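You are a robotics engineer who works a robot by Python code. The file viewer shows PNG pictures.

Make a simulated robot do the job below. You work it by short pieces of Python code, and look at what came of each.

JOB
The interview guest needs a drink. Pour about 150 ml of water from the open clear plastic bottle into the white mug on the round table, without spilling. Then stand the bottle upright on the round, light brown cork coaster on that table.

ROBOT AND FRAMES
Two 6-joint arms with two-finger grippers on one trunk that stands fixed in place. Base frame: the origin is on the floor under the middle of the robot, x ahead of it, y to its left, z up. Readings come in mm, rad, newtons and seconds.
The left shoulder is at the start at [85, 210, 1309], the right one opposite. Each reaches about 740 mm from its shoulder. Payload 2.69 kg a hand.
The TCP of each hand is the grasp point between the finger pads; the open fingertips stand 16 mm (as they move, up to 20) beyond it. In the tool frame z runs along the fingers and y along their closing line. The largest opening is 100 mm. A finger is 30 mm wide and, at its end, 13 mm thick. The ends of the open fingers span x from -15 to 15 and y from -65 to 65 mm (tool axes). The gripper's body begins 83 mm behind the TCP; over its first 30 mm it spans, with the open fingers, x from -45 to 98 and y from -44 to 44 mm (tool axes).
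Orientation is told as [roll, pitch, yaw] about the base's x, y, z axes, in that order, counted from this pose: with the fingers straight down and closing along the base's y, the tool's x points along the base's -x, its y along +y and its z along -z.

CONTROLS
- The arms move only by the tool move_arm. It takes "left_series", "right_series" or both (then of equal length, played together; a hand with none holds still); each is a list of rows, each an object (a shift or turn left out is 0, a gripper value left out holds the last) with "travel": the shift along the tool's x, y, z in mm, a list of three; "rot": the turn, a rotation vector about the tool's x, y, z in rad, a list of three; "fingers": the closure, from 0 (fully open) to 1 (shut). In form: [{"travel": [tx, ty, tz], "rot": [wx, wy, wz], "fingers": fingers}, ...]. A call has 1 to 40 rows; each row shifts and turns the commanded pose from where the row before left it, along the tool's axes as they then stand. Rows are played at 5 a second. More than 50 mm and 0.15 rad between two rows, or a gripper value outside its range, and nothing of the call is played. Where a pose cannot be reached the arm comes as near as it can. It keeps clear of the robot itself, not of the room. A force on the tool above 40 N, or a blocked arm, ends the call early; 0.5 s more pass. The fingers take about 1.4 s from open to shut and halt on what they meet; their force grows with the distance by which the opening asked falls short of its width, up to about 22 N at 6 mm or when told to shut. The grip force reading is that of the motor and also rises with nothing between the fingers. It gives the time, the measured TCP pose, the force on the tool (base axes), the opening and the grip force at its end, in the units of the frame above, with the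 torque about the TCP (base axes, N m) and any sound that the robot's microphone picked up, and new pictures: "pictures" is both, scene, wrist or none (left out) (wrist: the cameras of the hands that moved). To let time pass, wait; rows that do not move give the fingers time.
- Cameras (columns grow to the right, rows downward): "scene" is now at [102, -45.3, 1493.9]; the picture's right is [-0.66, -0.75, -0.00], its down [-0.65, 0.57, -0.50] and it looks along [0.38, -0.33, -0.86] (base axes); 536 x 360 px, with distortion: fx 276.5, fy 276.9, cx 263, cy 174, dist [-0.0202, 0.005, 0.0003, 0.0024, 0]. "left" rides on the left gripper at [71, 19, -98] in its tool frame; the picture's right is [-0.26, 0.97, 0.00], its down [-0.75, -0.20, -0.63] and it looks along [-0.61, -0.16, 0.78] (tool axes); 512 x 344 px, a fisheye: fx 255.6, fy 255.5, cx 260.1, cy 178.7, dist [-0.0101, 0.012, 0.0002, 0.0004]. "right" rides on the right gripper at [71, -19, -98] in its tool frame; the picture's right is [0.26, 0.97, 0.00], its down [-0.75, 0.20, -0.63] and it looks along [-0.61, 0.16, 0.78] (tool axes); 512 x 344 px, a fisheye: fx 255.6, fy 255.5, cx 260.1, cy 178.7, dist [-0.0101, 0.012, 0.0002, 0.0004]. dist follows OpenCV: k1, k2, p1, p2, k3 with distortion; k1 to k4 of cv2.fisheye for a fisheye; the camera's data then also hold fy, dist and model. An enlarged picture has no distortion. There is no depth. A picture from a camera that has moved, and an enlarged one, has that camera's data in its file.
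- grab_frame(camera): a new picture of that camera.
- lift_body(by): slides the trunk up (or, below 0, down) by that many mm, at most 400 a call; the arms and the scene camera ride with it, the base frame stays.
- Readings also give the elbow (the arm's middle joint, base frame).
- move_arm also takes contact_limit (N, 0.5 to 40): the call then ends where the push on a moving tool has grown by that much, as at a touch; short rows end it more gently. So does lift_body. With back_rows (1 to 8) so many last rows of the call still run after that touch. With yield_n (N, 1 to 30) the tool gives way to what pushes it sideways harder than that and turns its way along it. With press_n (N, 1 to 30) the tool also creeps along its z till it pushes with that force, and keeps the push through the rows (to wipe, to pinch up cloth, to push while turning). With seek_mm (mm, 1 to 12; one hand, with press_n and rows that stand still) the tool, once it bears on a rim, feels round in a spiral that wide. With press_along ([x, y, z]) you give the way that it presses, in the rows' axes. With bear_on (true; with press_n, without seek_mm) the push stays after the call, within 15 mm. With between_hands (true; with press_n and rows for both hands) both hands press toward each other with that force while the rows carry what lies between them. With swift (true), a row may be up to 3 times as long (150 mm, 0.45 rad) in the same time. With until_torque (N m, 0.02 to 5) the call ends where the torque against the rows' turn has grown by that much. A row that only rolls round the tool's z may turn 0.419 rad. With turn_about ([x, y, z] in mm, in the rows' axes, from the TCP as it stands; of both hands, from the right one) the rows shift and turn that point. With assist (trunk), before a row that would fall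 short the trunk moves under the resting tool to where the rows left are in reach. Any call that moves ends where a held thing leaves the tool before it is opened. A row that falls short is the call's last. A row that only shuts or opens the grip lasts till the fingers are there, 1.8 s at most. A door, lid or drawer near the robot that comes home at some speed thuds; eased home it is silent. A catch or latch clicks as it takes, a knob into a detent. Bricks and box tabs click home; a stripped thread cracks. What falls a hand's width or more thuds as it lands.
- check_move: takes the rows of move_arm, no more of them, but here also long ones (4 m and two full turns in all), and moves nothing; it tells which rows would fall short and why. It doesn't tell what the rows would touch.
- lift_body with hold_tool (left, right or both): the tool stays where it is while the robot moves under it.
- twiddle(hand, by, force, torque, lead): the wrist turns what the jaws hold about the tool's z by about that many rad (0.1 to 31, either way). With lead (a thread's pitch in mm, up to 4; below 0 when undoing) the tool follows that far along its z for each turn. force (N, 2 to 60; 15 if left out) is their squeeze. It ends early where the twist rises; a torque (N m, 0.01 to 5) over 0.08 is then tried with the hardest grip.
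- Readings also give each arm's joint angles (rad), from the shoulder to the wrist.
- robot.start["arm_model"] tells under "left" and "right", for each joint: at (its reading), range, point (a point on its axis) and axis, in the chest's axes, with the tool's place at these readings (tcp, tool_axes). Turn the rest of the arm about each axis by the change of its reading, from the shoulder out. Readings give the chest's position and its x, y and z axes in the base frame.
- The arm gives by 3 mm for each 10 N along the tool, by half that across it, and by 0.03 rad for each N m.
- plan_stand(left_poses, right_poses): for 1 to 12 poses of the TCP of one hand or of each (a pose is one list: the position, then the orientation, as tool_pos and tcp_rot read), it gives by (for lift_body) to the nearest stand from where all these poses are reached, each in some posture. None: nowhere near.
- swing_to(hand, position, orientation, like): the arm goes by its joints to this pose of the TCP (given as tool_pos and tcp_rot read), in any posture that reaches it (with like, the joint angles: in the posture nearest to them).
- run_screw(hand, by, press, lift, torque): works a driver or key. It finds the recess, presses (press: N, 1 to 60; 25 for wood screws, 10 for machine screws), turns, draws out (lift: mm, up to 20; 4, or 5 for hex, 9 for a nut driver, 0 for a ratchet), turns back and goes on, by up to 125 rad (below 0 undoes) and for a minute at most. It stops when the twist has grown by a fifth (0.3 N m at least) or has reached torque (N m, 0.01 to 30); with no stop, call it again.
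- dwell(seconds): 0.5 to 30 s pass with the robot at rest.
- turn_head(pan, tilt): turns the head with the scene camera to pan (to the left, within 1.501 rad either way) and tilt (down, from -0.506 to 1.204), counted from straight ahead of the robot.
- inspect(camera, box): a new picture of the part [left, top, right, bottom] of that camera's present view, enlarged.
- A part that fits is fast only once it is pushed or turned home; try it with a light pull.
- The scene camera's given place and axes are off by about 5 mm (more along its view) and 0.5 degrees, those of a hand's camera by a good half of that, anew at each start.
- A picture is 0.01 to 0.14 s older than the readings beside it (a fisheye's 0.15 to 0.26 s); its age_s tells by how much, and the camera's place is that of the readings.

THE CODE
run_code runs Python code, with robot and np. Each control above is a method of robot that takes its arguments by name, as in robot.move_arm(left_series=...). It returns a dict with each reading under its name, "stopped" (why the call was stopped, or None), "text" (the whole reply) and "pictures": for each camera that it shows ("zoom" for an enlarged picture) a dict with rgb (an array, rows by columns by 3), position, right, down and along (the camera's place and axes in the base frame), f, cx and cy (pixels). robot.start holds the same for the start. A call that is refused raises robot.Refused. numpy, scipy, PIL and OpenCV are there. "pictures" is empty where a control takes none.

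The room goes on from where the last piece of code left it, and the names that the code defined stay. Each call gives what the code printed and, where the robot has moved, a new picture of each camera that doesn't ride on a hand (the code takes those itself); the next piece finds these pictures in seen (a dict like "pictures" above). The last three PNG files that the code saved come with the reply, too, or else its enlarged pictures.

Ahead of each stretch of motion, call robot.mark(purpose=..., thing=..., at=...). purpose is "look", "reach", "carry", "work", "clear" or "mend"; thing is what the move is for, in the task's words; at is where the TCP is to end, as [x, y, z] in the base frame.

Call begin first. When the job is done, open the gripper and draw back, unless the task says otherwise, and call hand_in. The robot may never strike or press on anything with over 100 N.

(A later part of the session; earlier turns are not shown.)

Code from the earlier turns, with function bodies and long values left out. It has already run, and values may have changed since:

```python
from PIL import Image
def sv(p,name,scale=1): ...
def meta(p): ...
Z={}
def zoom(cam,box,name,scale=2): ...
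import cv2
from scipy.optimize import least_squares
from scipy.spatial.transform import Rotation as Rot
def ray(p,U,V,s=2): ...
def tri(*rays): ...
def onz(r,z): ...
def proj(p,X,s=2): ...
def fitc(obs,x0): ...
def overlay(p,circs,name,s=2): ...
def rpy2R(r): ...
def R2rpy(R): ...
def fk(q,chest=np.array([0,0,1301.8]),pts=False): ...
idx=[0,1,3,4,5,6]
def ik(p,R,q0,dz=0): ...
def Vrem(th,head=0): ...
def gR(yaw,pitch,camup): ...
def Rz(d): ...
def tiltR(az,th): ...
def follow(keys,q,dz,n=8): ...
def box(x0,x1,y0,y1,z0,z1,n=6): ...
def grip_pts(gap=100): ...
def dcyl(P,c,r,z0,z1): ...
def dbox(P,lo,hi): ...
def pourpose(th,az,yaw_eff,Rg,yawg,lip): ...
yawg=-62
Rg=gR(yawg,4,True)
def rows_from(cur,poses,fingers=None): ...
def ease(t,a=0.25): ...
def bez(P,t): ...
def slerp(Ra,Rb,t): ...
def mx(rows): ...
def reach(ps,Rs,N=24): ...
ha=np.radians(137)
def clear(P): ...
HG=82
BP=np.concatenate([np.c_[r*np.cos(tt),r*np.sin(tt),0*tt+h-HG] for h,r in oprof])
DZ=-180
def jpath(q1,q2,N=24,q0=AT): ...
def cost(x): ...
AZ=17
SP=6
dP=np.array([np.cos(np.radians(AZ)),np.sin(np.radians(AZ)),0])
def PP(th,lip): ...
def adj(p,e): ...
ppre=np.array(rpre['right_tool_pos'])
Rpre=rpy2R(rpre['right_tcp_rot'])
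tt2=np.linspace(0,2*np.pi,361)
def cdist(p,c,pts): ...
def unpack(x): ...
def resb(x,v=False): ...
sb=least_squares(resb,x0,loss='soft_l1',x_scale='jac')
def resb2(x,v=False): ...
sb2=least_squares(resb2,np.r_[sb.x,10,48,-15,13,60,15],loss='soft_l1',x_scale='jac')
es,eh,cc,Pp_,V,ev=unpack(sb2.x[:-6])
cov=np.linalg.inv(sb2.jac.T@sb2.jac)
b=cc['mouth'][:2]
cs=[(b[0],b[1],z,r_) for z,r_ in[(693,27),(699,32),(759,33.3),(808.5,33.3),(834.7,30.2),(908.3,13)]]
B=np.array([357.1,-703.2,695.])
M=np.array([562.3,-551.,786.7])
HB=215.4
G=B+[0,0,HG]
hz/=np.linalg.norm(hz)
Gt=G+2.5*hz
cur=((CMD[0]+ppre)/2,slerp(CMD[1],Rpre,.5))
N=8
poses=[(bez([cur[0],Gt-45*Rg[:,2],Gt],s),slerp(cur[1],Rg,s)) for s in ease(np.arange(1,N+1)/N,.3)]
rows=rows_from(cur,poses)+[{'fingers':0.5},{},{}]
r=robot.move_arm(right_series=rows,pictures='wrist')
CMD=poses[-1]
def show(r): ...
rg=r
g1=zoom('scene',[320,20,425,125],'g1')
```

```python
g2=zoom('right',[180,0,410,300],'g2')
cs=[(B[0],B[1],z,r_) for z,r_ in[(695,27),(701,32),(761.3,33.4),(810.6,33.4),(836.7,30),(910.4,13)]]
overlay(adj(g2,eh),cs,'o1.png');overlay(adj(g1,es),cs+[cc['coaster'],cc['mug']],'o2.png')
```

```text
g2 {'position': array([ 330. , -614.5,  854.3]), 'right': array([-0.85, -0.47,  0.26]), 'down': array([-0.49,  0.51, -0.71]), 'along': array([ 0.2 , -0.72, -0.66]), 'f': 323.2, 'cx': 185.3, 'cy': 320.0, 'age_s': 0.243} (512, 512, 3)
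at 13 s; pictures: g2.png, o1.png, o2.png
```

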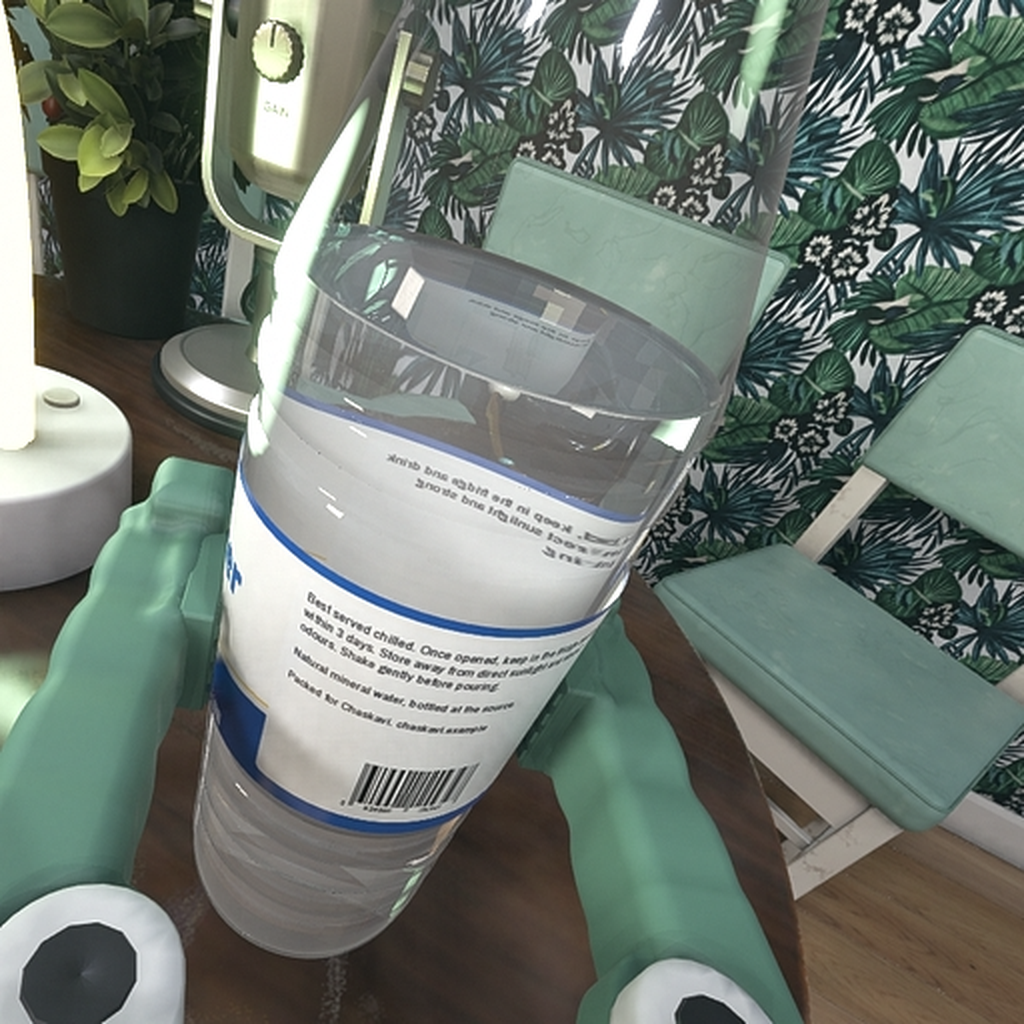

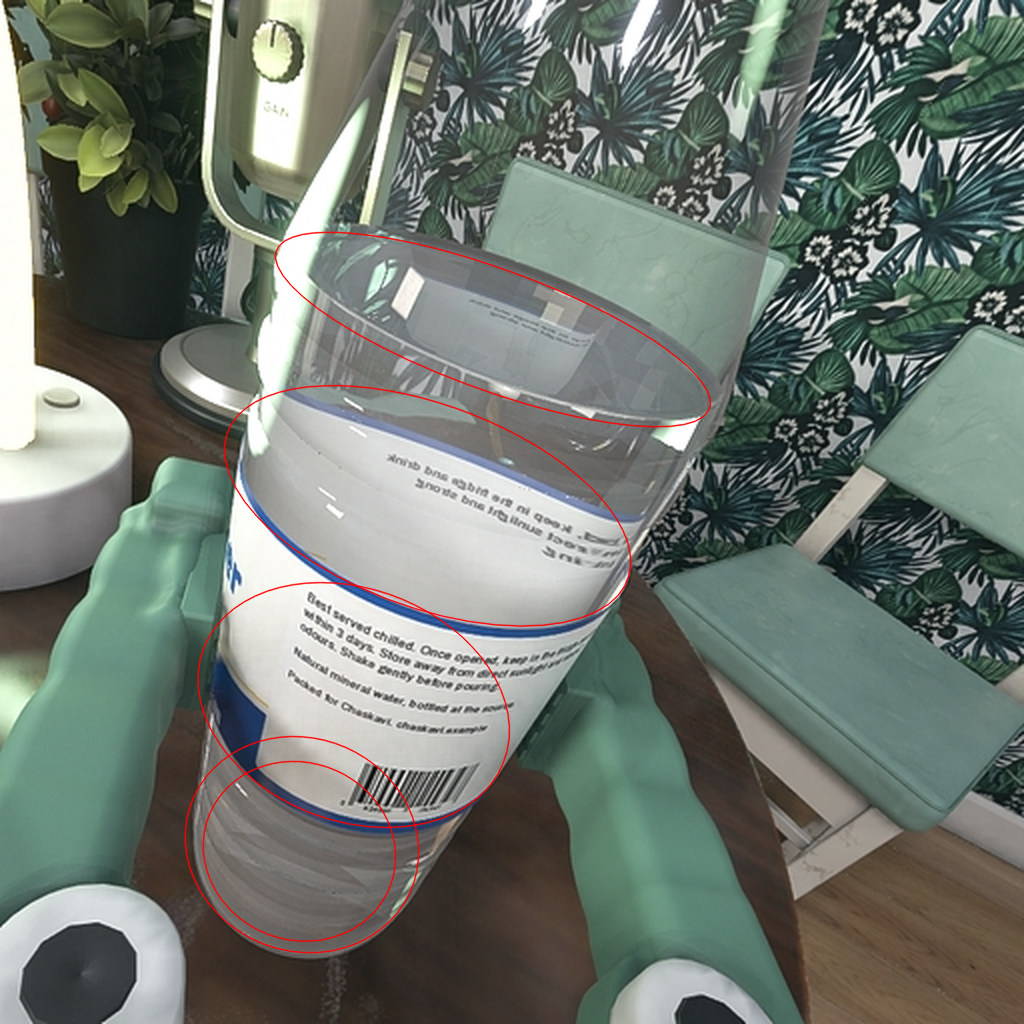

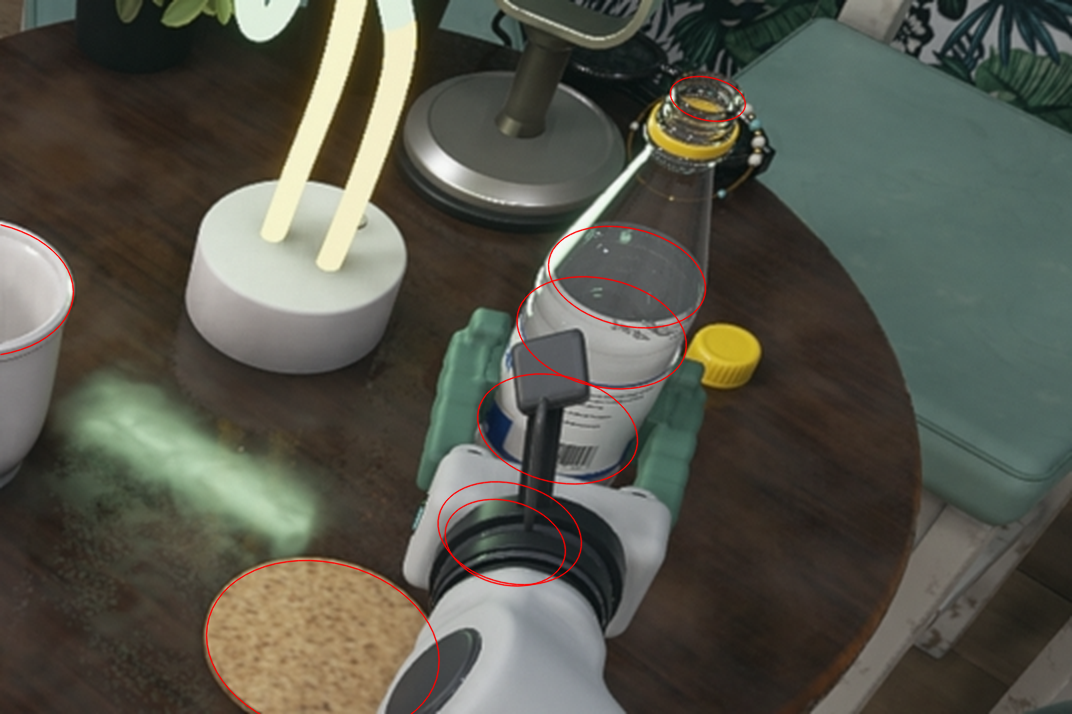

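```python
HP=np.array([[M[0]+r*np.cos(ha),M[1]+r*np.sin(ha),z+2] for r,z in[(44,766),(52,768),(60,763),(64,752),(63,738),(57,725),(45,714)]])
def clear(P):
    return dict(table=dcyl(P,(502,-735),295,660,695),mug=dcyl(P,M,44,693,787),handle=np.linalg.norm(P[:,None]-HP[None],axis=2).min()-7,lamp=min(dbox(P,(450,-763,805),(645,-720,995)),dcyl(P,(529,-745),46,693,733),dcyl(P,(529,-745),28,693,850)))
OFF=Gt-G
def lipat(th): return M-12*dP+[0,0,np.interp(th,[55,65,73,78,86],[72,47,30,26,22])]
def PP(th,lip=None):
    p,R,Rb=pourpose(th,AZ,AZ-90+SP,Rg,yawg,lipat(th) if lip is None else lip);return p+Rb@OFF,R
def report(poses,q,step=1):
    for i,(p,R) in enumerate(poses):
        q,e=ik(p,R,q,DZ+1.5);Rb=R@Rg.T;g=p-Rb@OFF
        if i%step==0 or i==len(poses)-1: print(p.round(),'tilt %.1f'%np.degrees(np.arccos(Rb[2,2].clip(-1,1))),q[idx],round(e),'hand',[round(v) for v in clear(grip_pts(65)@R.T+p).values()],'bottle',[round(v) for v in clear(BP@Rb.T+g).values()])
    return q
def sstep(t): t=np.clip(t,0,1);return t*t*(3-2*t)
pe,Re=PP(65);N=27;poses=[]
for t in np.arange(1,N+1)/N:
    s=float(ease(t,.3));p=bez([Gt,Gt+[0,3,50],pe+[-45,-15,22],pe],s);u=sstep((t-.17)/.83)
    poses.append((p,tiltR(AZ,65*u)@Rz((AZ-90+SP-yawg)*u)@Rg))
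q=report(poses,np.array(rg['right_joint angles']),2)
q=report([PP(t) for t in(70,73,76,80,84,88)],q)
rows=rows_from(CMD,poses);print(mx(rows),robot.check_move(right_series=rows+rows_from(poses[-1],[PP(t) for t in(70,76,82,88)]))['text'])
```

```text
[ 358. -705.  777.] tilt 0.0 [-0.01  0.75  0.67 -1.52 -0.64 -0.5 ] 0 hand [36, 156, 172, 46] bottle [0, 179, 212, 62]
[ 358. -705.  781.] tilt 0.0 [-0.02  0.75  0.7  -1.49 -0.64 -0.54] 0 hand [40, 156, 171, 45] bottle [4, 179, 212, 62]
[ 359. -703.  788.] tilt 0.1 [-0.04  0.76  0.76 -1.43 -0.65 -0.6 ] 0 hand [47, 155, 171, 45] bottle [11, 177, 210, 62]
[ 360. -698.  796.] tilt 2.1 [-0.07  0.76  0.84 -1.33 -0.67 -0.75] 0 hand [54, 151, 169, 46] bottle [18, 173, 205, 60]
[ 364. -687.  804.] tilt 6.6 [-0.08  0.74  0.95 -1.2  -0.71 -0.97] 0 hand [59, 144, 163, 49] bottle [24, 165, 197, 57]
[ 369. -674.  808.] tilt 12.9 [-0.09  0.72  1.04 -1.1  -0.77 -1.22] 0 hand [61, 133, 153, 57] bottle [27, 153, 185, 56]
[ 376. -658.  810.] tilt 20.6 [-0.07  0.68  1.11 -1.04 -0.83 -1.47] 0 hand [60, 119, 139, 67] bottle [29, 136, 168, 58]
[ 384. -642.  809.] tilt 29.0 [-0.04  0.63  1.15 -1.01 -0.9  -1.7 ] 0 hand [57, 105, 121, 78] bottle [29, 115, 146, 65]
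[ 394. -626.  806.] tilt 37.7 [ 0.    0.58  1.15 -1.02 -0.95 -1.9 ] 0 hand [52, 92, 103, 91] bottle [30, 92, 122, 77]
[ 405. -612.  801.] tilt 46.1 [ 0.05  0.53  1.11 -1.05 -1.   -2.06] 0 hand [47, 80, 82, 94] bottle [30, 69, 97, 87]
[ 416. -602.  796.] tilt 53.5 [ 0.11  0.49  1.05 -1.09 -1.02 -2.18] 0 hand [42, 62, 61, 97] bottle [30, 48, 77, 93]
[ 424. -597.  792.] tilt 59.5 [ 0.15  0.47  0.99 -1.13 -1.04 -2.26] 0 hand [39, 49, 45, 99] bottle [31, 33, 61, 97]
[ 429. -594.  790.] tilt 63.5 [ 0.18  0.46  0.94 -1.15 -1.04 -2.31] 0 hand [37, 42, 36, 101] bottle [32, 23, 53, 99]
[ 431. -594.  789.] tilt 65.0 [ 0.19  0.46  0.92 -1.16 -1.05 -2.32] 0 hand [37, 40, 33, 101] bottle [32, 19, 50, 99]
[ 428. -595.  789.] tilt 70.0 [ 0.19  0.46  0.93 -1.16 -1.06 -2.41] 0 hand [40, 39, 29, 101] bottle [38, 15, 47, 99]
[ 426. -595.  790.] tilt 73.0 [ 0.18  0.46  0.93 -1.16 -1.07 -2.46] 0 hand [42, 40, 25, 101] bottle [42, 15, 45, 98]
[ 425. -596.  794.] tilt 76.0 [ 0.18  0.46  0.95 -1.14 -1.08 -2.54] 0 hand [48, 40, 25, 101] bottle [50, 15, 44, 98]
[ 424. -596.  801.] tilt 80.0 [ 0.18  0.47  0.99 -1.13 -1.1  -2.63] 0 hand [55, 41, 24, 101] bottle [61, 14, 43, 97]
[ 423. -596.  808.] tilt 84.0 [ 0.17  0.47  1.02 -1.11 -1.12 -2.73] 0 hand [63, 42, 25, 102] bottle [74, 15, 42, 97]
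[ 424. -596.  817.] tilt 88.0 [ 0.17  0.48  1.05 -1.09 -1.14 -2.83] 0 hand [72, 43, 25, 102] bottle [87, 16, 43, 97]
(np.float64(9.4), np.float64(0.076)) every row is in reach
at 13 s; pictures: scene
```

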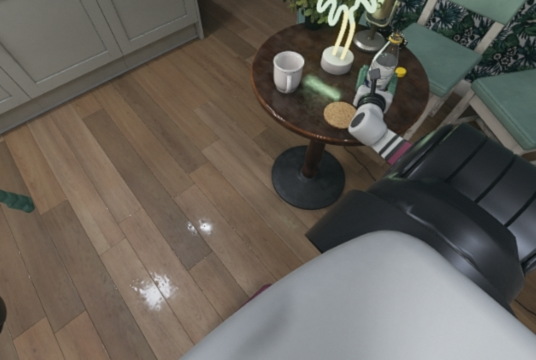

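```python
robot.mark(purpose='carry',thing='bottle to the white mug',at=pe.round().tolist())
r=robot.move_arm(right_series=rows+[{}]*3,pictures='wrist');CMD=poses[-1];show(r)
sv(r['pictures']['right'],'r.png',2)
d=robot.dwell(seconds=2);show(d);W=[d]
def bottle_now(r):
    p=np.array(r['right_tool_pos']);R=rpy2R(r['right_tcp_rot']);Rb=R@Rg.T;g=p-Rb@OFF;ax=Rb[:,2]
    dn=np.array([0,0,-1.])+ax*ax[2];dn/=np.linalg.norm(dn)+1e-9
    return g,Rb,np.degrees(np.arccos(ax[2])),g+ax*(HB-HG)+13*dn
def ovb(p,e,r,name,extra=[]):
    p=adj(p,e);g,Rb,th,lip=bottle_now(r);s=2
    im=np.array(Image.fromarray(p['rgb']).resize((p['rgb'].shape[1]*s,p['rgb'].shape[0]*s),Image.LANCZOS))
    L=[np.c_[rr_*np.cos(tt2),rr_*np.sin(tt2),0*tt2+h-HG]@Rb.T+g for h,rr_ in[(6,32),(66.3,33.4),(115.6,33.4),(215.4,13)]]
    L+=[np.c_[c[0]+c[3]*np.cos(tt2),c[1]+c[3]*np.sin(tt2),0*tt2+c[2]] for c in [cc['mug']]+extra]
    L+=[np.array([lip,[lip[0],lip[1],M[2]]])]
    for X in L: cv2.polylines(im,[np.round(proj(p,X,s)*8).astype(np.int32)],True,(255,0,0),1,cv2.LINE_AA,3)
    Image.fromarray(im).save(name);print('tilt',th,'lip-M',lip-M)
c1=zoom('scene',[262,30,372,125],'c1');ovb(c1,es,d,'o1.png')
```

```text
time: 19.5
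left_wrist_force: [0.4, -0.3, -0.7]
left_mean force: [0.13, 0.11, -0.18]
right_tool_pos: [430.8, -594.8, 790.2]
right_tcp_rot: [1.433, 0.426, -2.918]
right_wrist_force: [-0.2, -0.4, -3.7]
right_mean force: [-0.25, 0.24, -4.0]
right_wrist_torque: [-0.06, 0.0, 0.03]
right_finger_gap: 58.5
right_finger_force: 20.8
right_joint angles: [0.182, 0.457, 0.0, 0.944, -1.155, -1.051, -2.337]
right_elbow: [151.0, -336.9, 875.8]
right joints allow a turn about the tool's z of: [5.236, -0.524]
chest position: [0.5, -1.4, 1122.6]
err [ 0.02 -0.99  1.33] [0.03 0.12 0.21]
time: 21.5
left_wrist_force: [0.3, 0.4, 1.0]
left_mean force: [-0.09, 0.05, -0.12]
right_tool_pos: [431.7, -592.2, 789.7]
right_tcp_rot: [1.433, 0.426, -2.918]
right_wrist_force: [1.1, 1.1, -3.6]
right_mean force: [0.11, -0.02, -4.13]
right_wrist_torque: [0.02, -0.02, -0.04]
right_finger_gap: 58.5
right_finger_force: 20.9
right_joint angles: [0.182, 0.456, 0.0, 0.948, -1.155, -1.052, -2.339]
right_elbow: [151.0, -336.9, 875.8]
chest position: [0.5, -1.4, 1122.6]
err [0.92 1.61 0.83] [0.03 0.12 0.21]
c1 {'position': array([ 102.6,  -46.1, 1314.6]), 'right': array([-0.66, -0.75, -0.  ]), 'down': array([-0.65,  0.57, -0.5 ]), 'along': array([ 0.38, -0.33, -0.87]), 'f': 1031.6, 'cx': 66.0, 'cy': 540.0, 'age_s': 0.066} (357, 536, 3)
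tilt 65.10539305686531 lip-M [-10.61  -1.5   47.6 ]
at 21 s; pictures: scene, r.png, c1.png, o1.png
```

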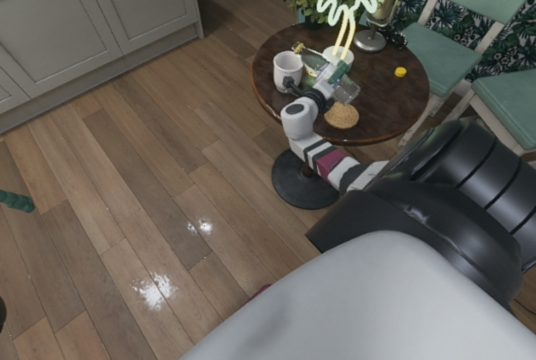

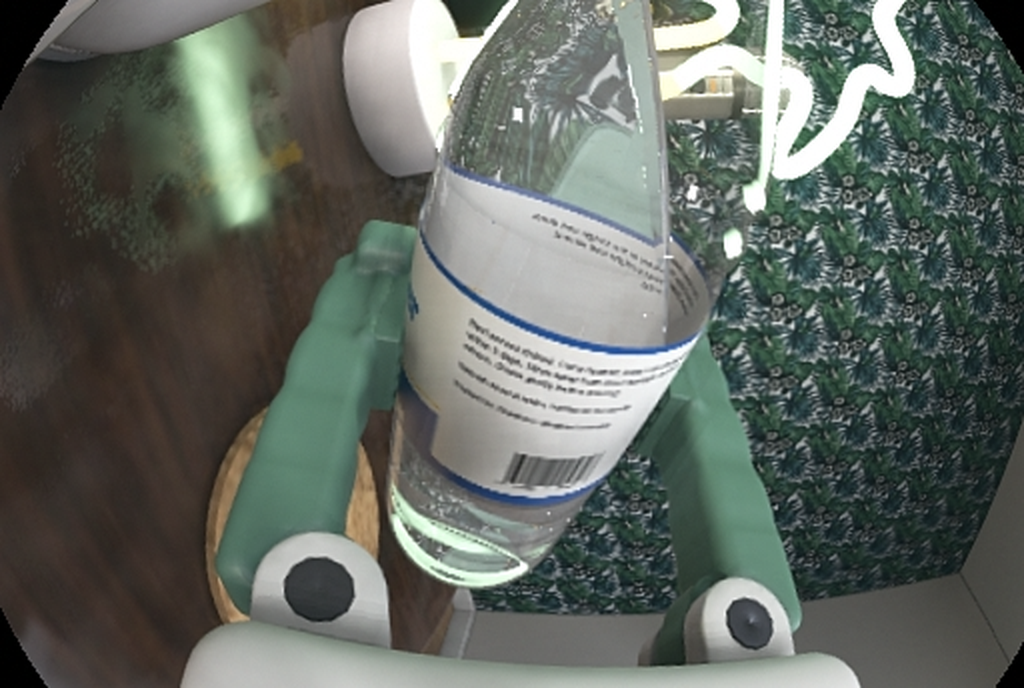

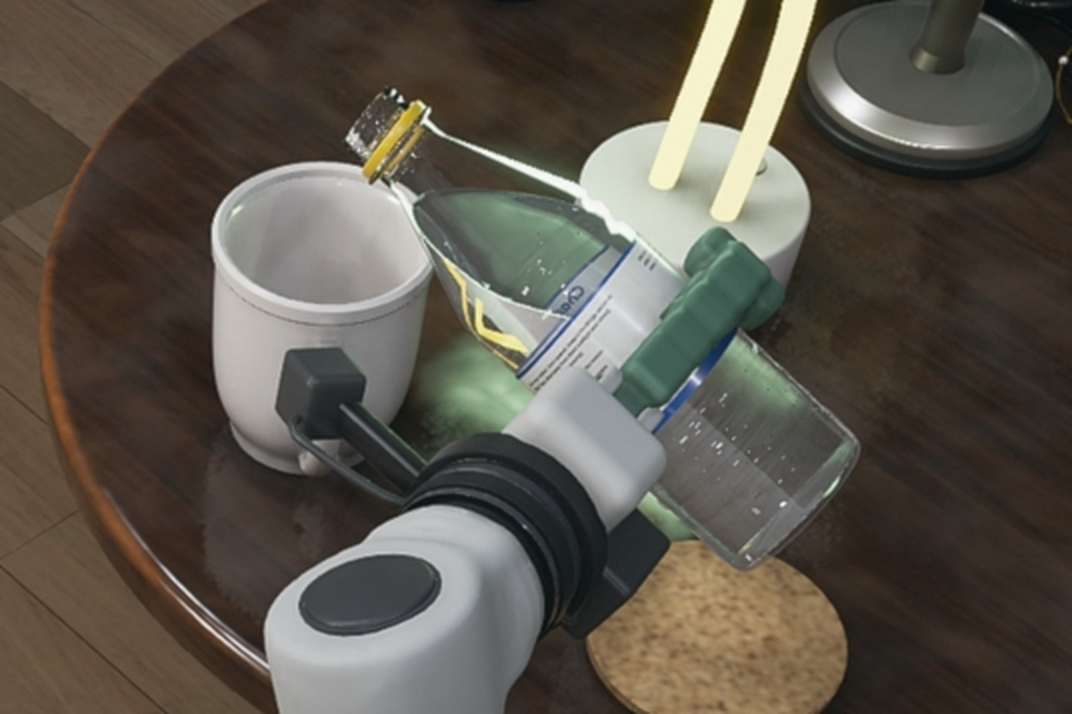

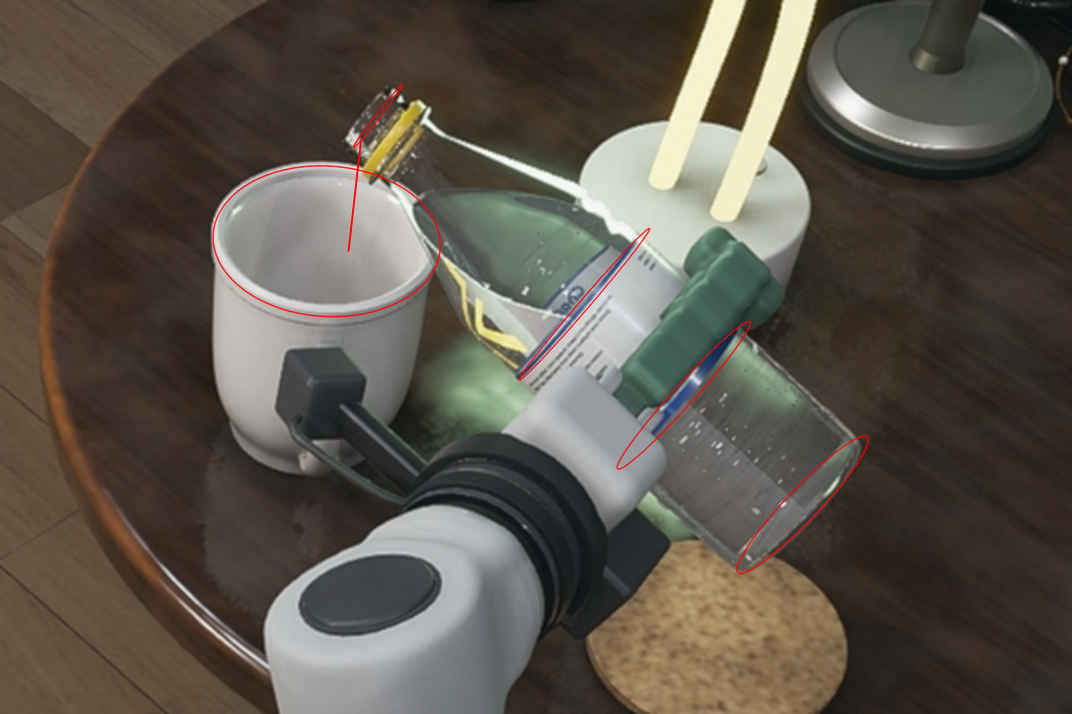

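```python
c2=zoom('scene',[285,35,335,85],'c2');c3=zoom('scene',[318,60,368,110],'c3');c4=zoom('right',[180,0,410,300],'c4')
```

```text
c2 {'position': array([ 102.6,  -46.1, 1314.6]), 'right': array([-0.66, -0.75, -0.  ]), 'down': array([-0.65,  0.57, -0.5 ]), 'along': array([ 0.38, -0.33, -0.87]), 'f': 1958.2, 'cx': -65.2, 'cy': 988.1, 'age_s': 0.066} (357, 536, 3)
c3 {'position': array([ 102.6,  -46.1, 1314.6]), 'right': array([-0.66, -0.75, -0.  ]), 'down': array([-0.65,  0.57, -0.5 ]), 'along': array([ 0.38, -0.33, -0.87]), 'f': 1961.5, 'cx': -300.6, 'cy': 811.2, 'age_s': 0.066} (357, 536, 3)
c4 {'position': array([ 474.1, -480.6,  813.4]), 'right': array([-0.13, -0.16,  0.98]), 'down': array([-0.91,  0.4 , -0.05]), 'along': array([-0.39, -0.9 , -0.2 ]), 'f': 323.2, 'cx': 185.3, 'cy': 320.0, 'age_s': 0.225} (512, 512, 3)
at 21 s; pictures: c2.png, c3.png, c4.png
```

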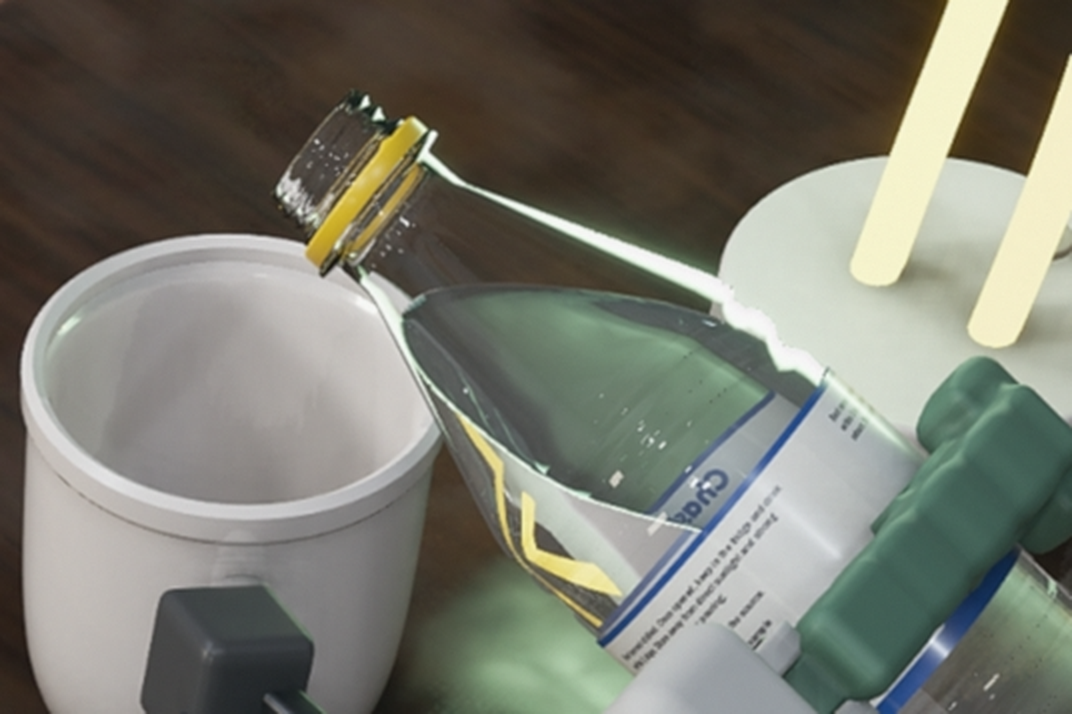

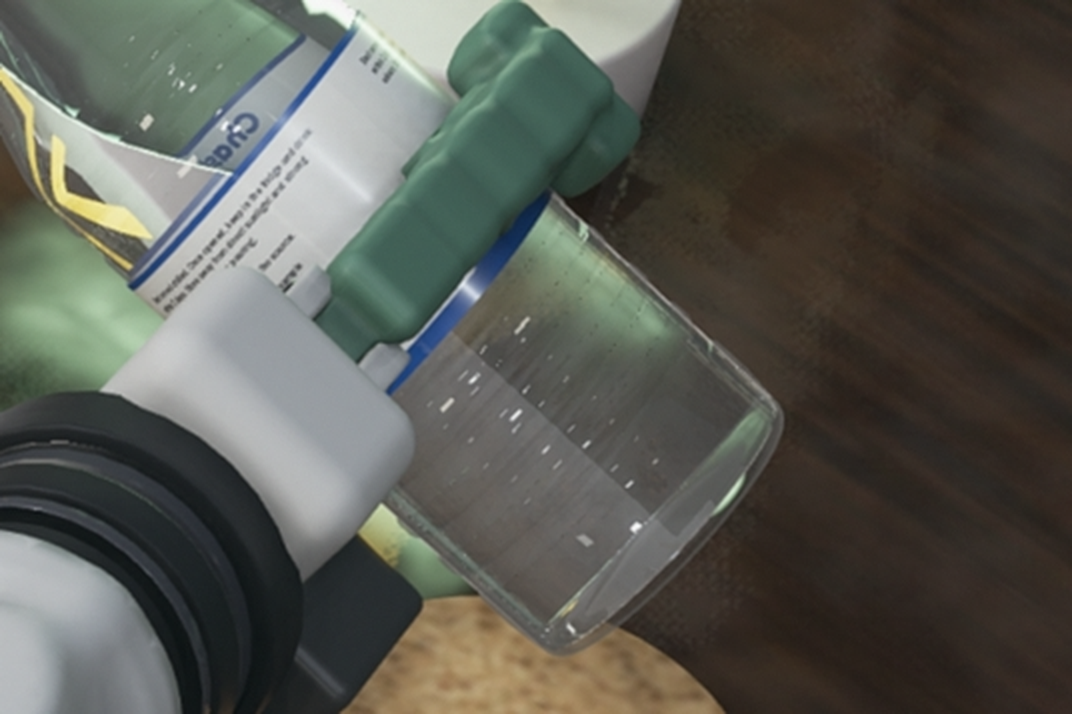

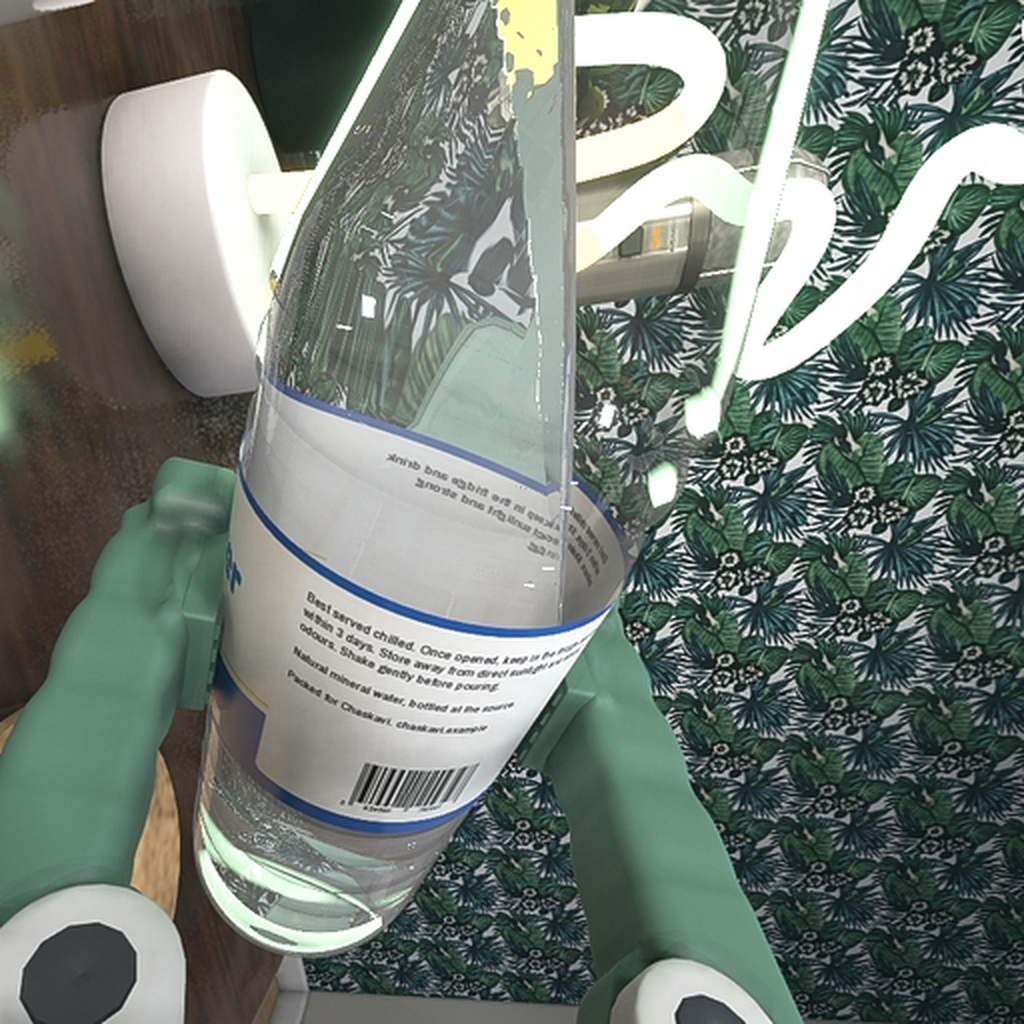

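```python
g,Rb,th,lip=bottle_now(d);ax=Rb[:,2]
def sil(p,U,V):
    o,dd=ray(adj(p,es),U,V);n=np.cross(dd,ax);n/=np.linalg.norm(n)
    t=np.linalg.lstsq(np.c_[ax,-dd,n],o-g,rcond=None)[0];return round(t[0]+HG,1),round(t[2],1)
print('top',[sil(c2,*x) for x in[(355,90),(435,133),(440,165),(470,185),(600,229),(720,278),(770,322),(828,368),(915,452)]],[sil(c3,*x) for x in[(552,192),(600,235),(680,310),(730,355),(783,412)]])
print('bot',[sil(c2,*x) for x in[(275,195),(322,276),(355,275),(400,345),(450,440),(505,545),(560,605),(598,640)]],[sil(c3,*x) for x in[(385,505),(450,565),(500,612),(555,653)]])
print('base',[sil(c3,*x) for x in[(770,460),(700,548),(600,636)]])
# water plane height from the hand camera (seen nearly edge on)
pc=adj(c4,eh)
for U,V in[(574,10),(574,200),(566,400),(563,600)]:
    o,dd=ray(pc,U,V);oo=Rb.T@(o-g);db=Rb.T@dd
    t=-(oo[:2]@db[:2])/(db[:2]@db[:2]);print('water z',(o+dd*t)[2],'rel lip',(o+dd*t)[2]-lip[2],'h',(oo+db*t)[2]+HG)
```

```text
top [(np.float64(218.8), np.float64(9.5)), (np.float64(202.2), np.float64(13.4)), (np.float64(197.8), np.float64(9.9)), (np.float64(191.1), np.float64(10.9)), (np.float64(167.1), np.float64(20.5)), (np.float64(144.0), np.float64(28.3)), (np.float64(131.6), np.float64(28.6)), (np.float64(117.6), np.float64(29.6)), (np.float64(94.8), np.float64(29.2))] [(np.float64(67.5), np.float64(29.5)), (np.float64(55.2), np.float64(29.7)), (np.float64(34.0), np.float64(29.6)), (np.float64(21.0), np.float64(29.8)), (np.float64(5.9), np.float64(28.8))]
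bot [(np.float64(218.6), np.float64(-13.3)), (np.float64(202.2), np.float64(-18.3)), (np.float64(197.5), np.float64(-14.2)), (np.float64(182.6), np.float64(-18.0)), (np.float64(163.8), np.float64(-24.6)), (np.float64(142.9), np.float64(-31.9)), (np.float64(127.3), np.float64(-33.3)), (np.float64(117.2), np.float64(-33.3))] [(np.float64(50.7), np.float64(-31.8)), (np.float64(33.1), np.float64(-31.9)), (np.float64(19.4), np.float64(-32.1)), (np.float64(5.7), np.float64(-30.9))]
base [(np.float64(1.1), np.float64(21.1)), (np.float64(-1.0), np.float64(1.1)), (np.float64(1.4), np.float64(-23.0))]
water z 822.1210203675192 rel lip -12.181565050249787 h 170.33081794279997
water z 822.4915088760725 rel lip -11.81107654169648 h 155.42969748922536
water z 821.765593625413 rel lip -12.536991792356048 h 134.2656717337344
water z 821.1815178371289 rel lip -13.121067580640101 h 107.08250199496351
at 21 s; pictures: none, as the robot has not moved
```

```python
HB=216.5
prof=np.array([(0,0),(1.5,0),(2,26),(6,29.8),(10,30.3),(138,30.4),(143,29.5),(165,21.8),(183,15),(191,12),(197,11),(217,10.8)])
hh=np.arange(0.25,HB,0.5); rr=np.interp(hh,prof[:,0],prof[:,1])
def Vrem(th,head=0):
    th=np.radians(th);c,s=np.cos(th),np.sin(th); zl=HB*c-10.8*s+head
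    u=np.clip((hh*c-zl)/s/np.maximum(rr,1e-3),-1,1)
    return (rr**2*(np.arccos(u)-u*np.sqrt(1-u*u))*.5).sum()/1e3
print('V0',(np.pi*rr**2*.5)[hh<142].sum()/1e3,'cap',(np.pi*rr**2*.5).sum()/1e3,'now',Vrem(65.1,-12.4-2.4))
for t in range(70,90): print(t,[round(Vrem(t,h)) for h in(0,1,2,4,6)])
```

```text
V0 403.1559775281147 cap 485.4587511560999 now 415.0169794219404
70 [450, 454, 458, 465, 471]
71 [446, 450, 454, 461, 468]
72 [440, 445, 449, 457, 465]
73 [434, 439, 443, 452, 461]
74 [427, 432, 437, 447, 456]
75 [418, 424, 430, 441, 450]
76 [409, 415, 421, 433, 444]
77 [398, 405, 412, 425, 436]
78 [384, 392, 400, 414, 428]
79 [369, 378, 386, 402, 417]
80 [351, 360, 369, 387, 404]
81 [331, 340, 350, 370, 388]
82 [309, 320, 330, 350, 370]
83 [287, 298, 308, 329, 349]
84 [264, 275, 286, 307, 328]
85 [241, 252, 263, 284, 306]
86 [218, 229, 239, 261, 283]
87 [195, 205, 216, 238, 260]
88 [172, 182, 193, 214, 236]
89 [149, 159, 170, 191, 213]
at 21 s; pictures: none, as the robot has not moved
```

```python
def lipat(th): return M-11*dP+[0,0,np.interp(th,[55,65,73,78,86],[72,47,30,25,21])]
def tilt_to(ths,extra=0,pictures='none'):
    global CMD
    poses=[PP(t) for t in ths];rows=rows_from(CMD,poses)+[{}]*extra
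    r=robot.move_arm(right_series=rows,pictures=pictures);CMD=poses[-1];return r
ths=[65.6,66.8,68.4,70,71.6,73,74.2,75.2,76,76.7,77.3,77.9,78.5,79.1,79.7,80.2,80.5]
robot.mark(purpose='work',thing='pour water from the bottle into the white mug',at=PP(85)[0].round().tolist())
r=tilt_to(ths);
c5=zoom('scene',[268,35,328,90],'c5');show(r);print(bottle_now(r)[2],bottle_now(r)[3]-M)
c6=zoom('right',[180,0,410,300],'c6')
```

```text
c5 {'position': array([ 102.6,  -46. , 1314.6]), 'right': array([-0.66, -0.75, -0.  ]), 'down': array([-0.65,  0.57, -0.5 ]), 'along': array([ 0.38, -0.33, -0.87]), 'f': 1779.9, 'cx': 42.7, 'cy': 898.2, 'age_s': 0.069} (357, 536, 3)
time: 24.9
left_wrist_force: [0.4, 0.2, 0.6]
right_tool_pos: [423.5, -595.6, 801.1]
right_tcp_rot: [1.454, 0.164, -2.912]
right_wrist_force: [0.5, -0.4, -4.7]
right_wrist_torque: [-0.05, 0.03, 0.02]
right_finger_gap: 58.5
right_finger_force: 21.0
right_joint angles: [0.171, 0.464, 0.0, 1.002, -1.124, -1.1, -2.648]
right_elbow: [149.3, -340.7, 875.1]
right joints allow a turn about the tool's z of: [5.585, -0.349]
chest position: [0.5, -1.3, 1122.6]
err [-0.14  0.39  0.28] [ 0.12 -0.32  0.19]
80.16055597443027 [-10.85  -2.42  24.83]
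c6 {'position': array([ 470.5, -482.7,  804.5]), 'right': array([ 0.12, -0.09,  0.99]), 'down': array([-0.9 ,  0.41,  0.15]), 'along': array([-0.42, -0.91, -0.03]), 'f': 323.2, 'cx': 185.3, 'cy': 320.0, 'age_s': 0.234} (512, 512, 3)
at 25 s; pictures: scene, c5.png, c6.png
```

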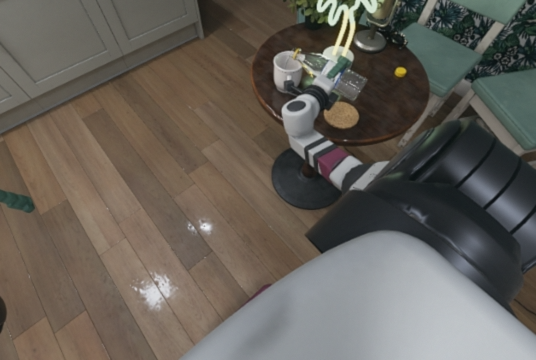

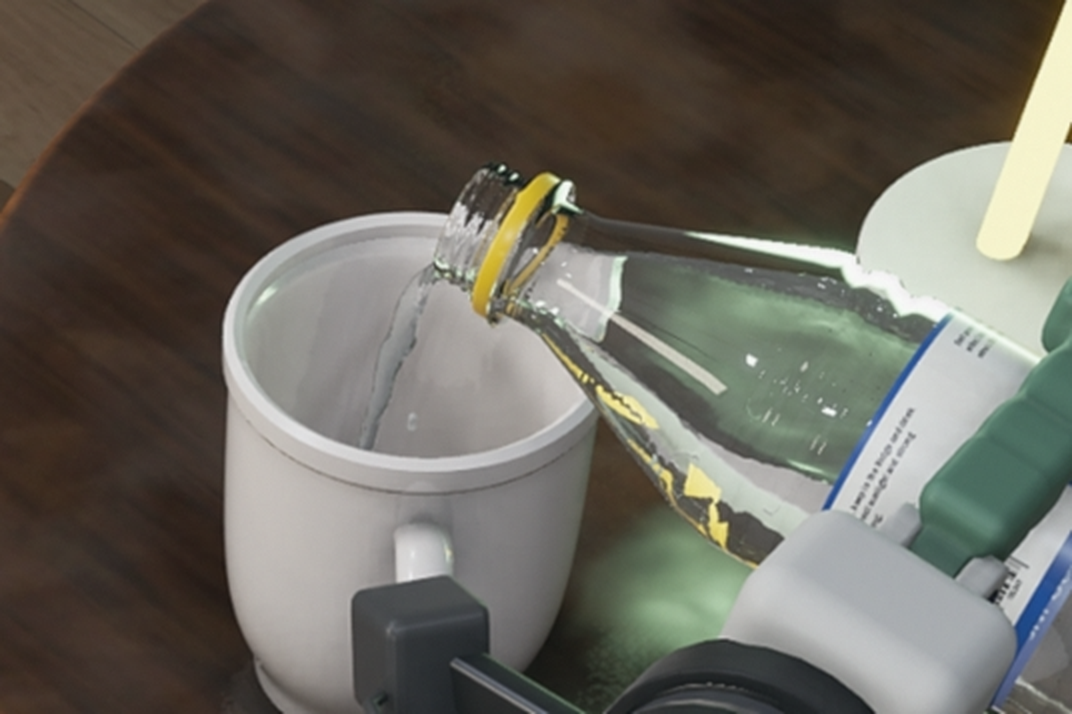

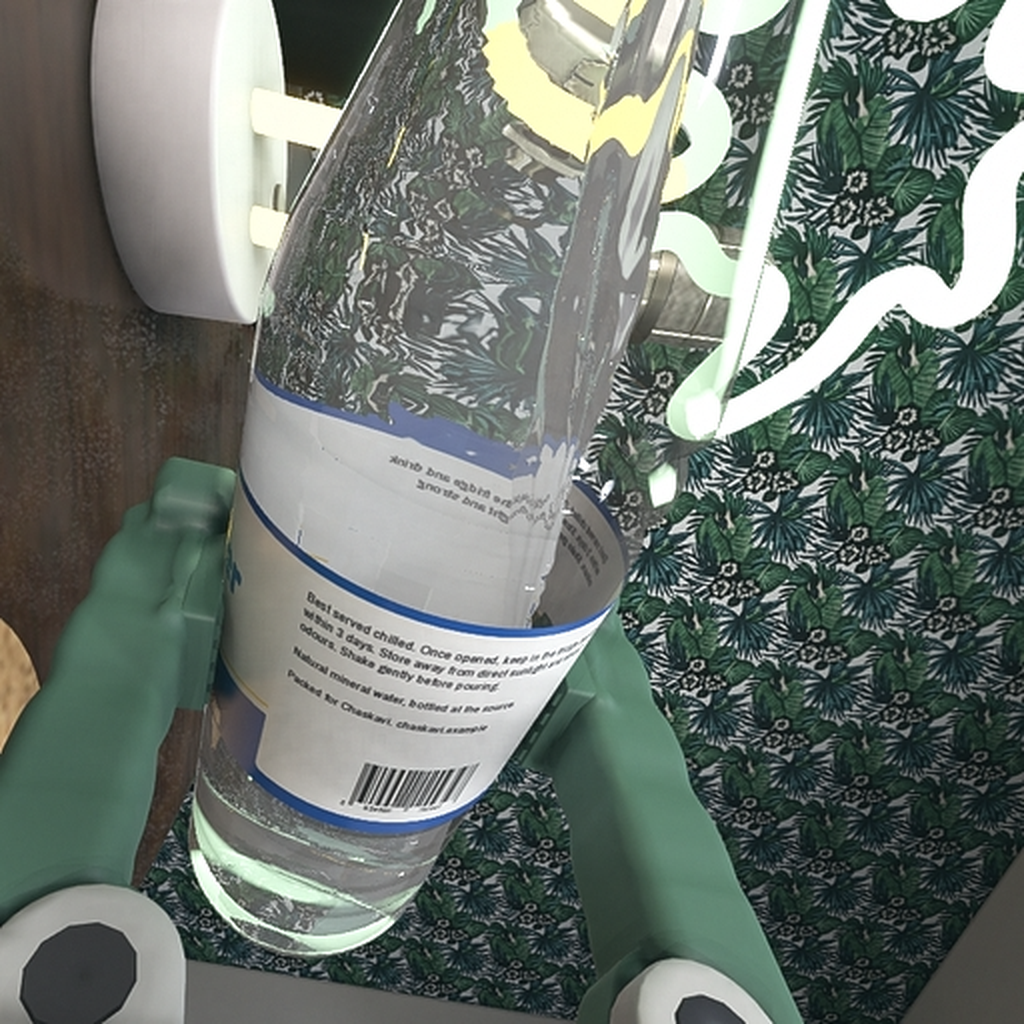

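```python
LOG=[(r['time'],r)]
r=tilt_to([80.8,81.3,81.9,82.5,83.1,83.7,84.2,84.5]);LOG.append((r['time'],r));print(r['time'],bottle_now(r)[2])
d=robot.dwell(seconds=2);show(d);W.append(d);print(bottle_now(d)[2])
c7=zoom('scene',[268,35,328,90],'c7')
c8=zoom('right',[180,0,410,300],'c8')
```

```text
31.0 84.28766935294782
time: 33.1
left_wrist_force: [0.3, -0.6, -0.1]
left_mean force: [0.02, -0.06, -0.11]
right_tool_pos: [422.9, -595.5, 810.0]
right_tcp_rot: [1.461, 0.093, -2.909]
right_wrist_force: [-0.2, 0.0, -3.1]
right_mean force: [-0.09, -0.08, -3.26]
right_wrist_torque: [-0.01, 0.01, 0.02]
right_finger_gap: 58.5
right_finger_force: 21.8
right_joint angles: [0.166, 0.469, 0.0, 1.037, -1.108, -1.119, -2.747]
right_elbow: [146.4, -341.7, 874.4]
chest position: [0.4, -1.2, 1122.6]
err [-0.41  0.59  1.76] [-0.02 -0.27  0.31]
84.24641159016963
c7 {'position': array([ 102.5,  -45.9, 1314.6]), 'right': array([-0.66, -0.75, -0.  ]), 'down': array([-0.65,  0.57, -0.5 ]), 'along': array([ 0.38, -0.33, -0.86]), 'f': 1779.9, 'cx': 42.7, 'cy': 898.2, 'age_s': 0.084} (357, 536, 3)
c8 {'position': array([ 468.8, -482.4,  807.5]), 'right': array([ 0.19, -0.07,  0.98]), 'down': array([-0.89,  0.41,  0.2 ]), 'along': array([-0.42, -0.91,  0.02]), 'f': 323.2, 'cx': 185.3, 'cy': 320.0, 'age_s': 0.216} (512, 512, 3)
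at 33 s; pictures: scene, c7.png, c8.png
```

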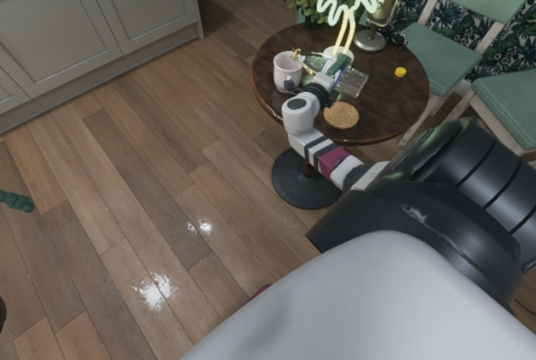

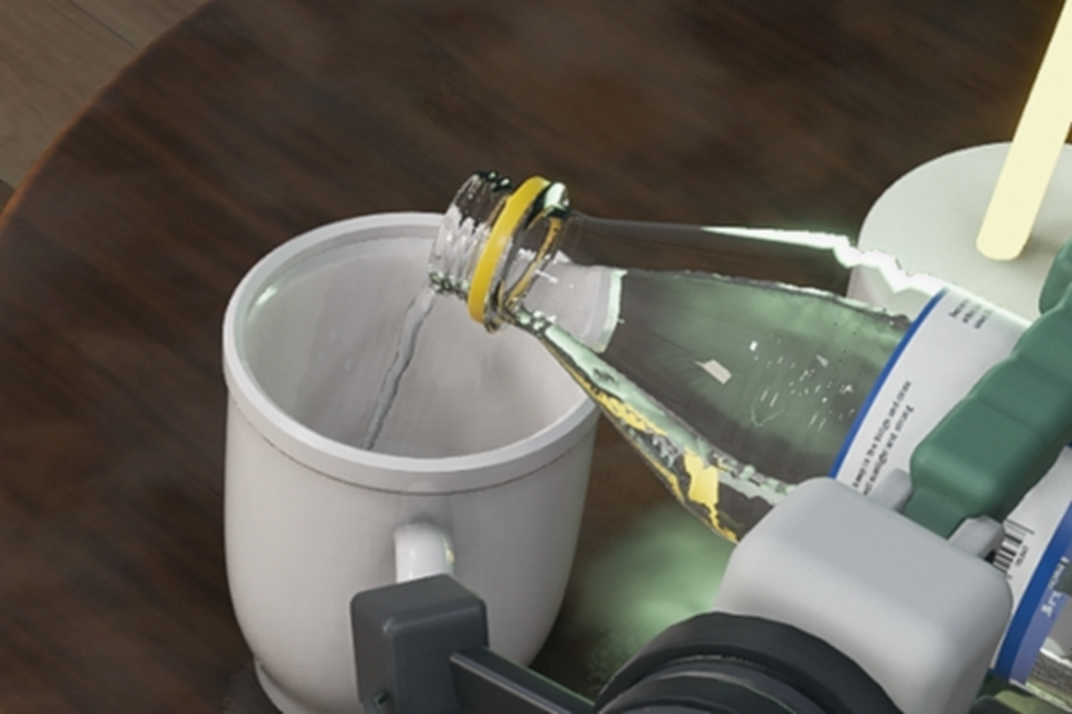

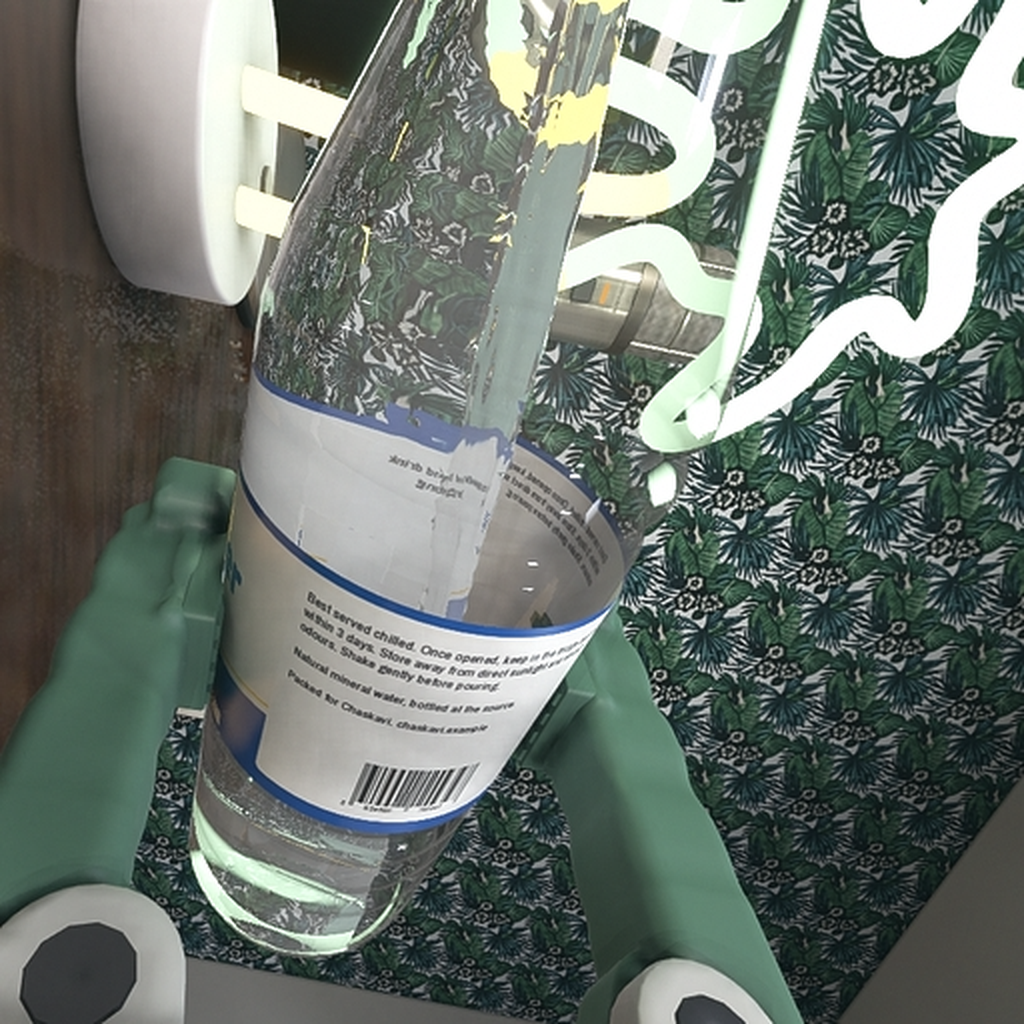

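```python
def vol_from(p,rd,pts):
    pc=adj(p,eh);g,Rb,th,lip=bottle_now(rd);out=[]
    # camera pose from the same readings, so their noise cancels
    for U,V in pts:
        o,dd=ray(pc,U,V);oo=Rb.T@(o-g);db=Rb.T@dd
        t=np.arange(30,200,.1);X=oo+t[:,None]*db;ins=np.hypot(X[:,0],X[:,1])<np.interp(X[:,2]+HG,prof[:,0],prof[:,1])
        if not ins.any(): continue
        z=(o+dd*t[ins.argmax()])[2];zl=(g+Rb[:,2]*(HB-HG))[2]-10.8*np.sin(np.radians(th))
        out.append((round(z-zl,1),round(Vrem(th,z-zl))))
    return round(th,2),[(float(a),b) for a,b in out]
print('t21',vol_from(c4,W[0],[(574,10),(577,200),(574,400),(563,620)]))
print('t25',vol_from(c6,LOG[0][1],[(703,10),(665,170),(622,350),(578,470),(533,622)]))
print('t33',vol_from(c8,W[1],[(628,0),(592,165),(553,300),(515,440),(465,620)]))
d=robot.dwell(seconds=2);W.append(d);print(d['time'],d['right_mean force'],d['left_mean force'],bottle_now(d)[2])
c9=zoom('scene',[268,35,328,90],'c9')
c10=zoom('right',[180,0,410,300],'c10')
```

```text
t21 (np.float64(65.11), [(-16.8, 406), (-16.8, 406), (-17.2, 404), (-17.2, 404)])
t25 (np.float64(80.16), [(5.4, 396), (5.5, 398), (5.9, 401), (4.8, 391), (5.9, 401)])
t33 (np.float64(84.25), [(2.1, 281), (2.7, 287), (2.4, 285), (2.5, 286), (3.7, 298)])
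39.2 [-0.07, -0.02, -3.07] [0.08, -0.13, 0.11] 84.18925511815243
c9 {'position': array([ 102.4,  -45.8, 1314.6]), 'right': array([-0.66, -0.75, -0.  ]), 'down': array([-0.65,  0.57, -0.5 ]), 'along': array([ 0.38, -0.33, -0.86]), 'f': 1779.9, 'cx': 42.7, 'cy': 898.2, 'age_s': 0.07} (357, 536, 3)
c10 {'position': array([ 468.8, -482.4,  807.6]), 'right': array([ 0.19, -0.07,  0.98]), 'down': array([-0.89,  0.41,  0.2 ]), 'along': array([-0.42, -0.91,  0.02]), 'f': 323.2, 'cx': 185.3, 'cy': 320.0, 'age_s': 0.235} (512, 512, 3)
at 40 s; pictures: scene, c9.png, c10.png
```

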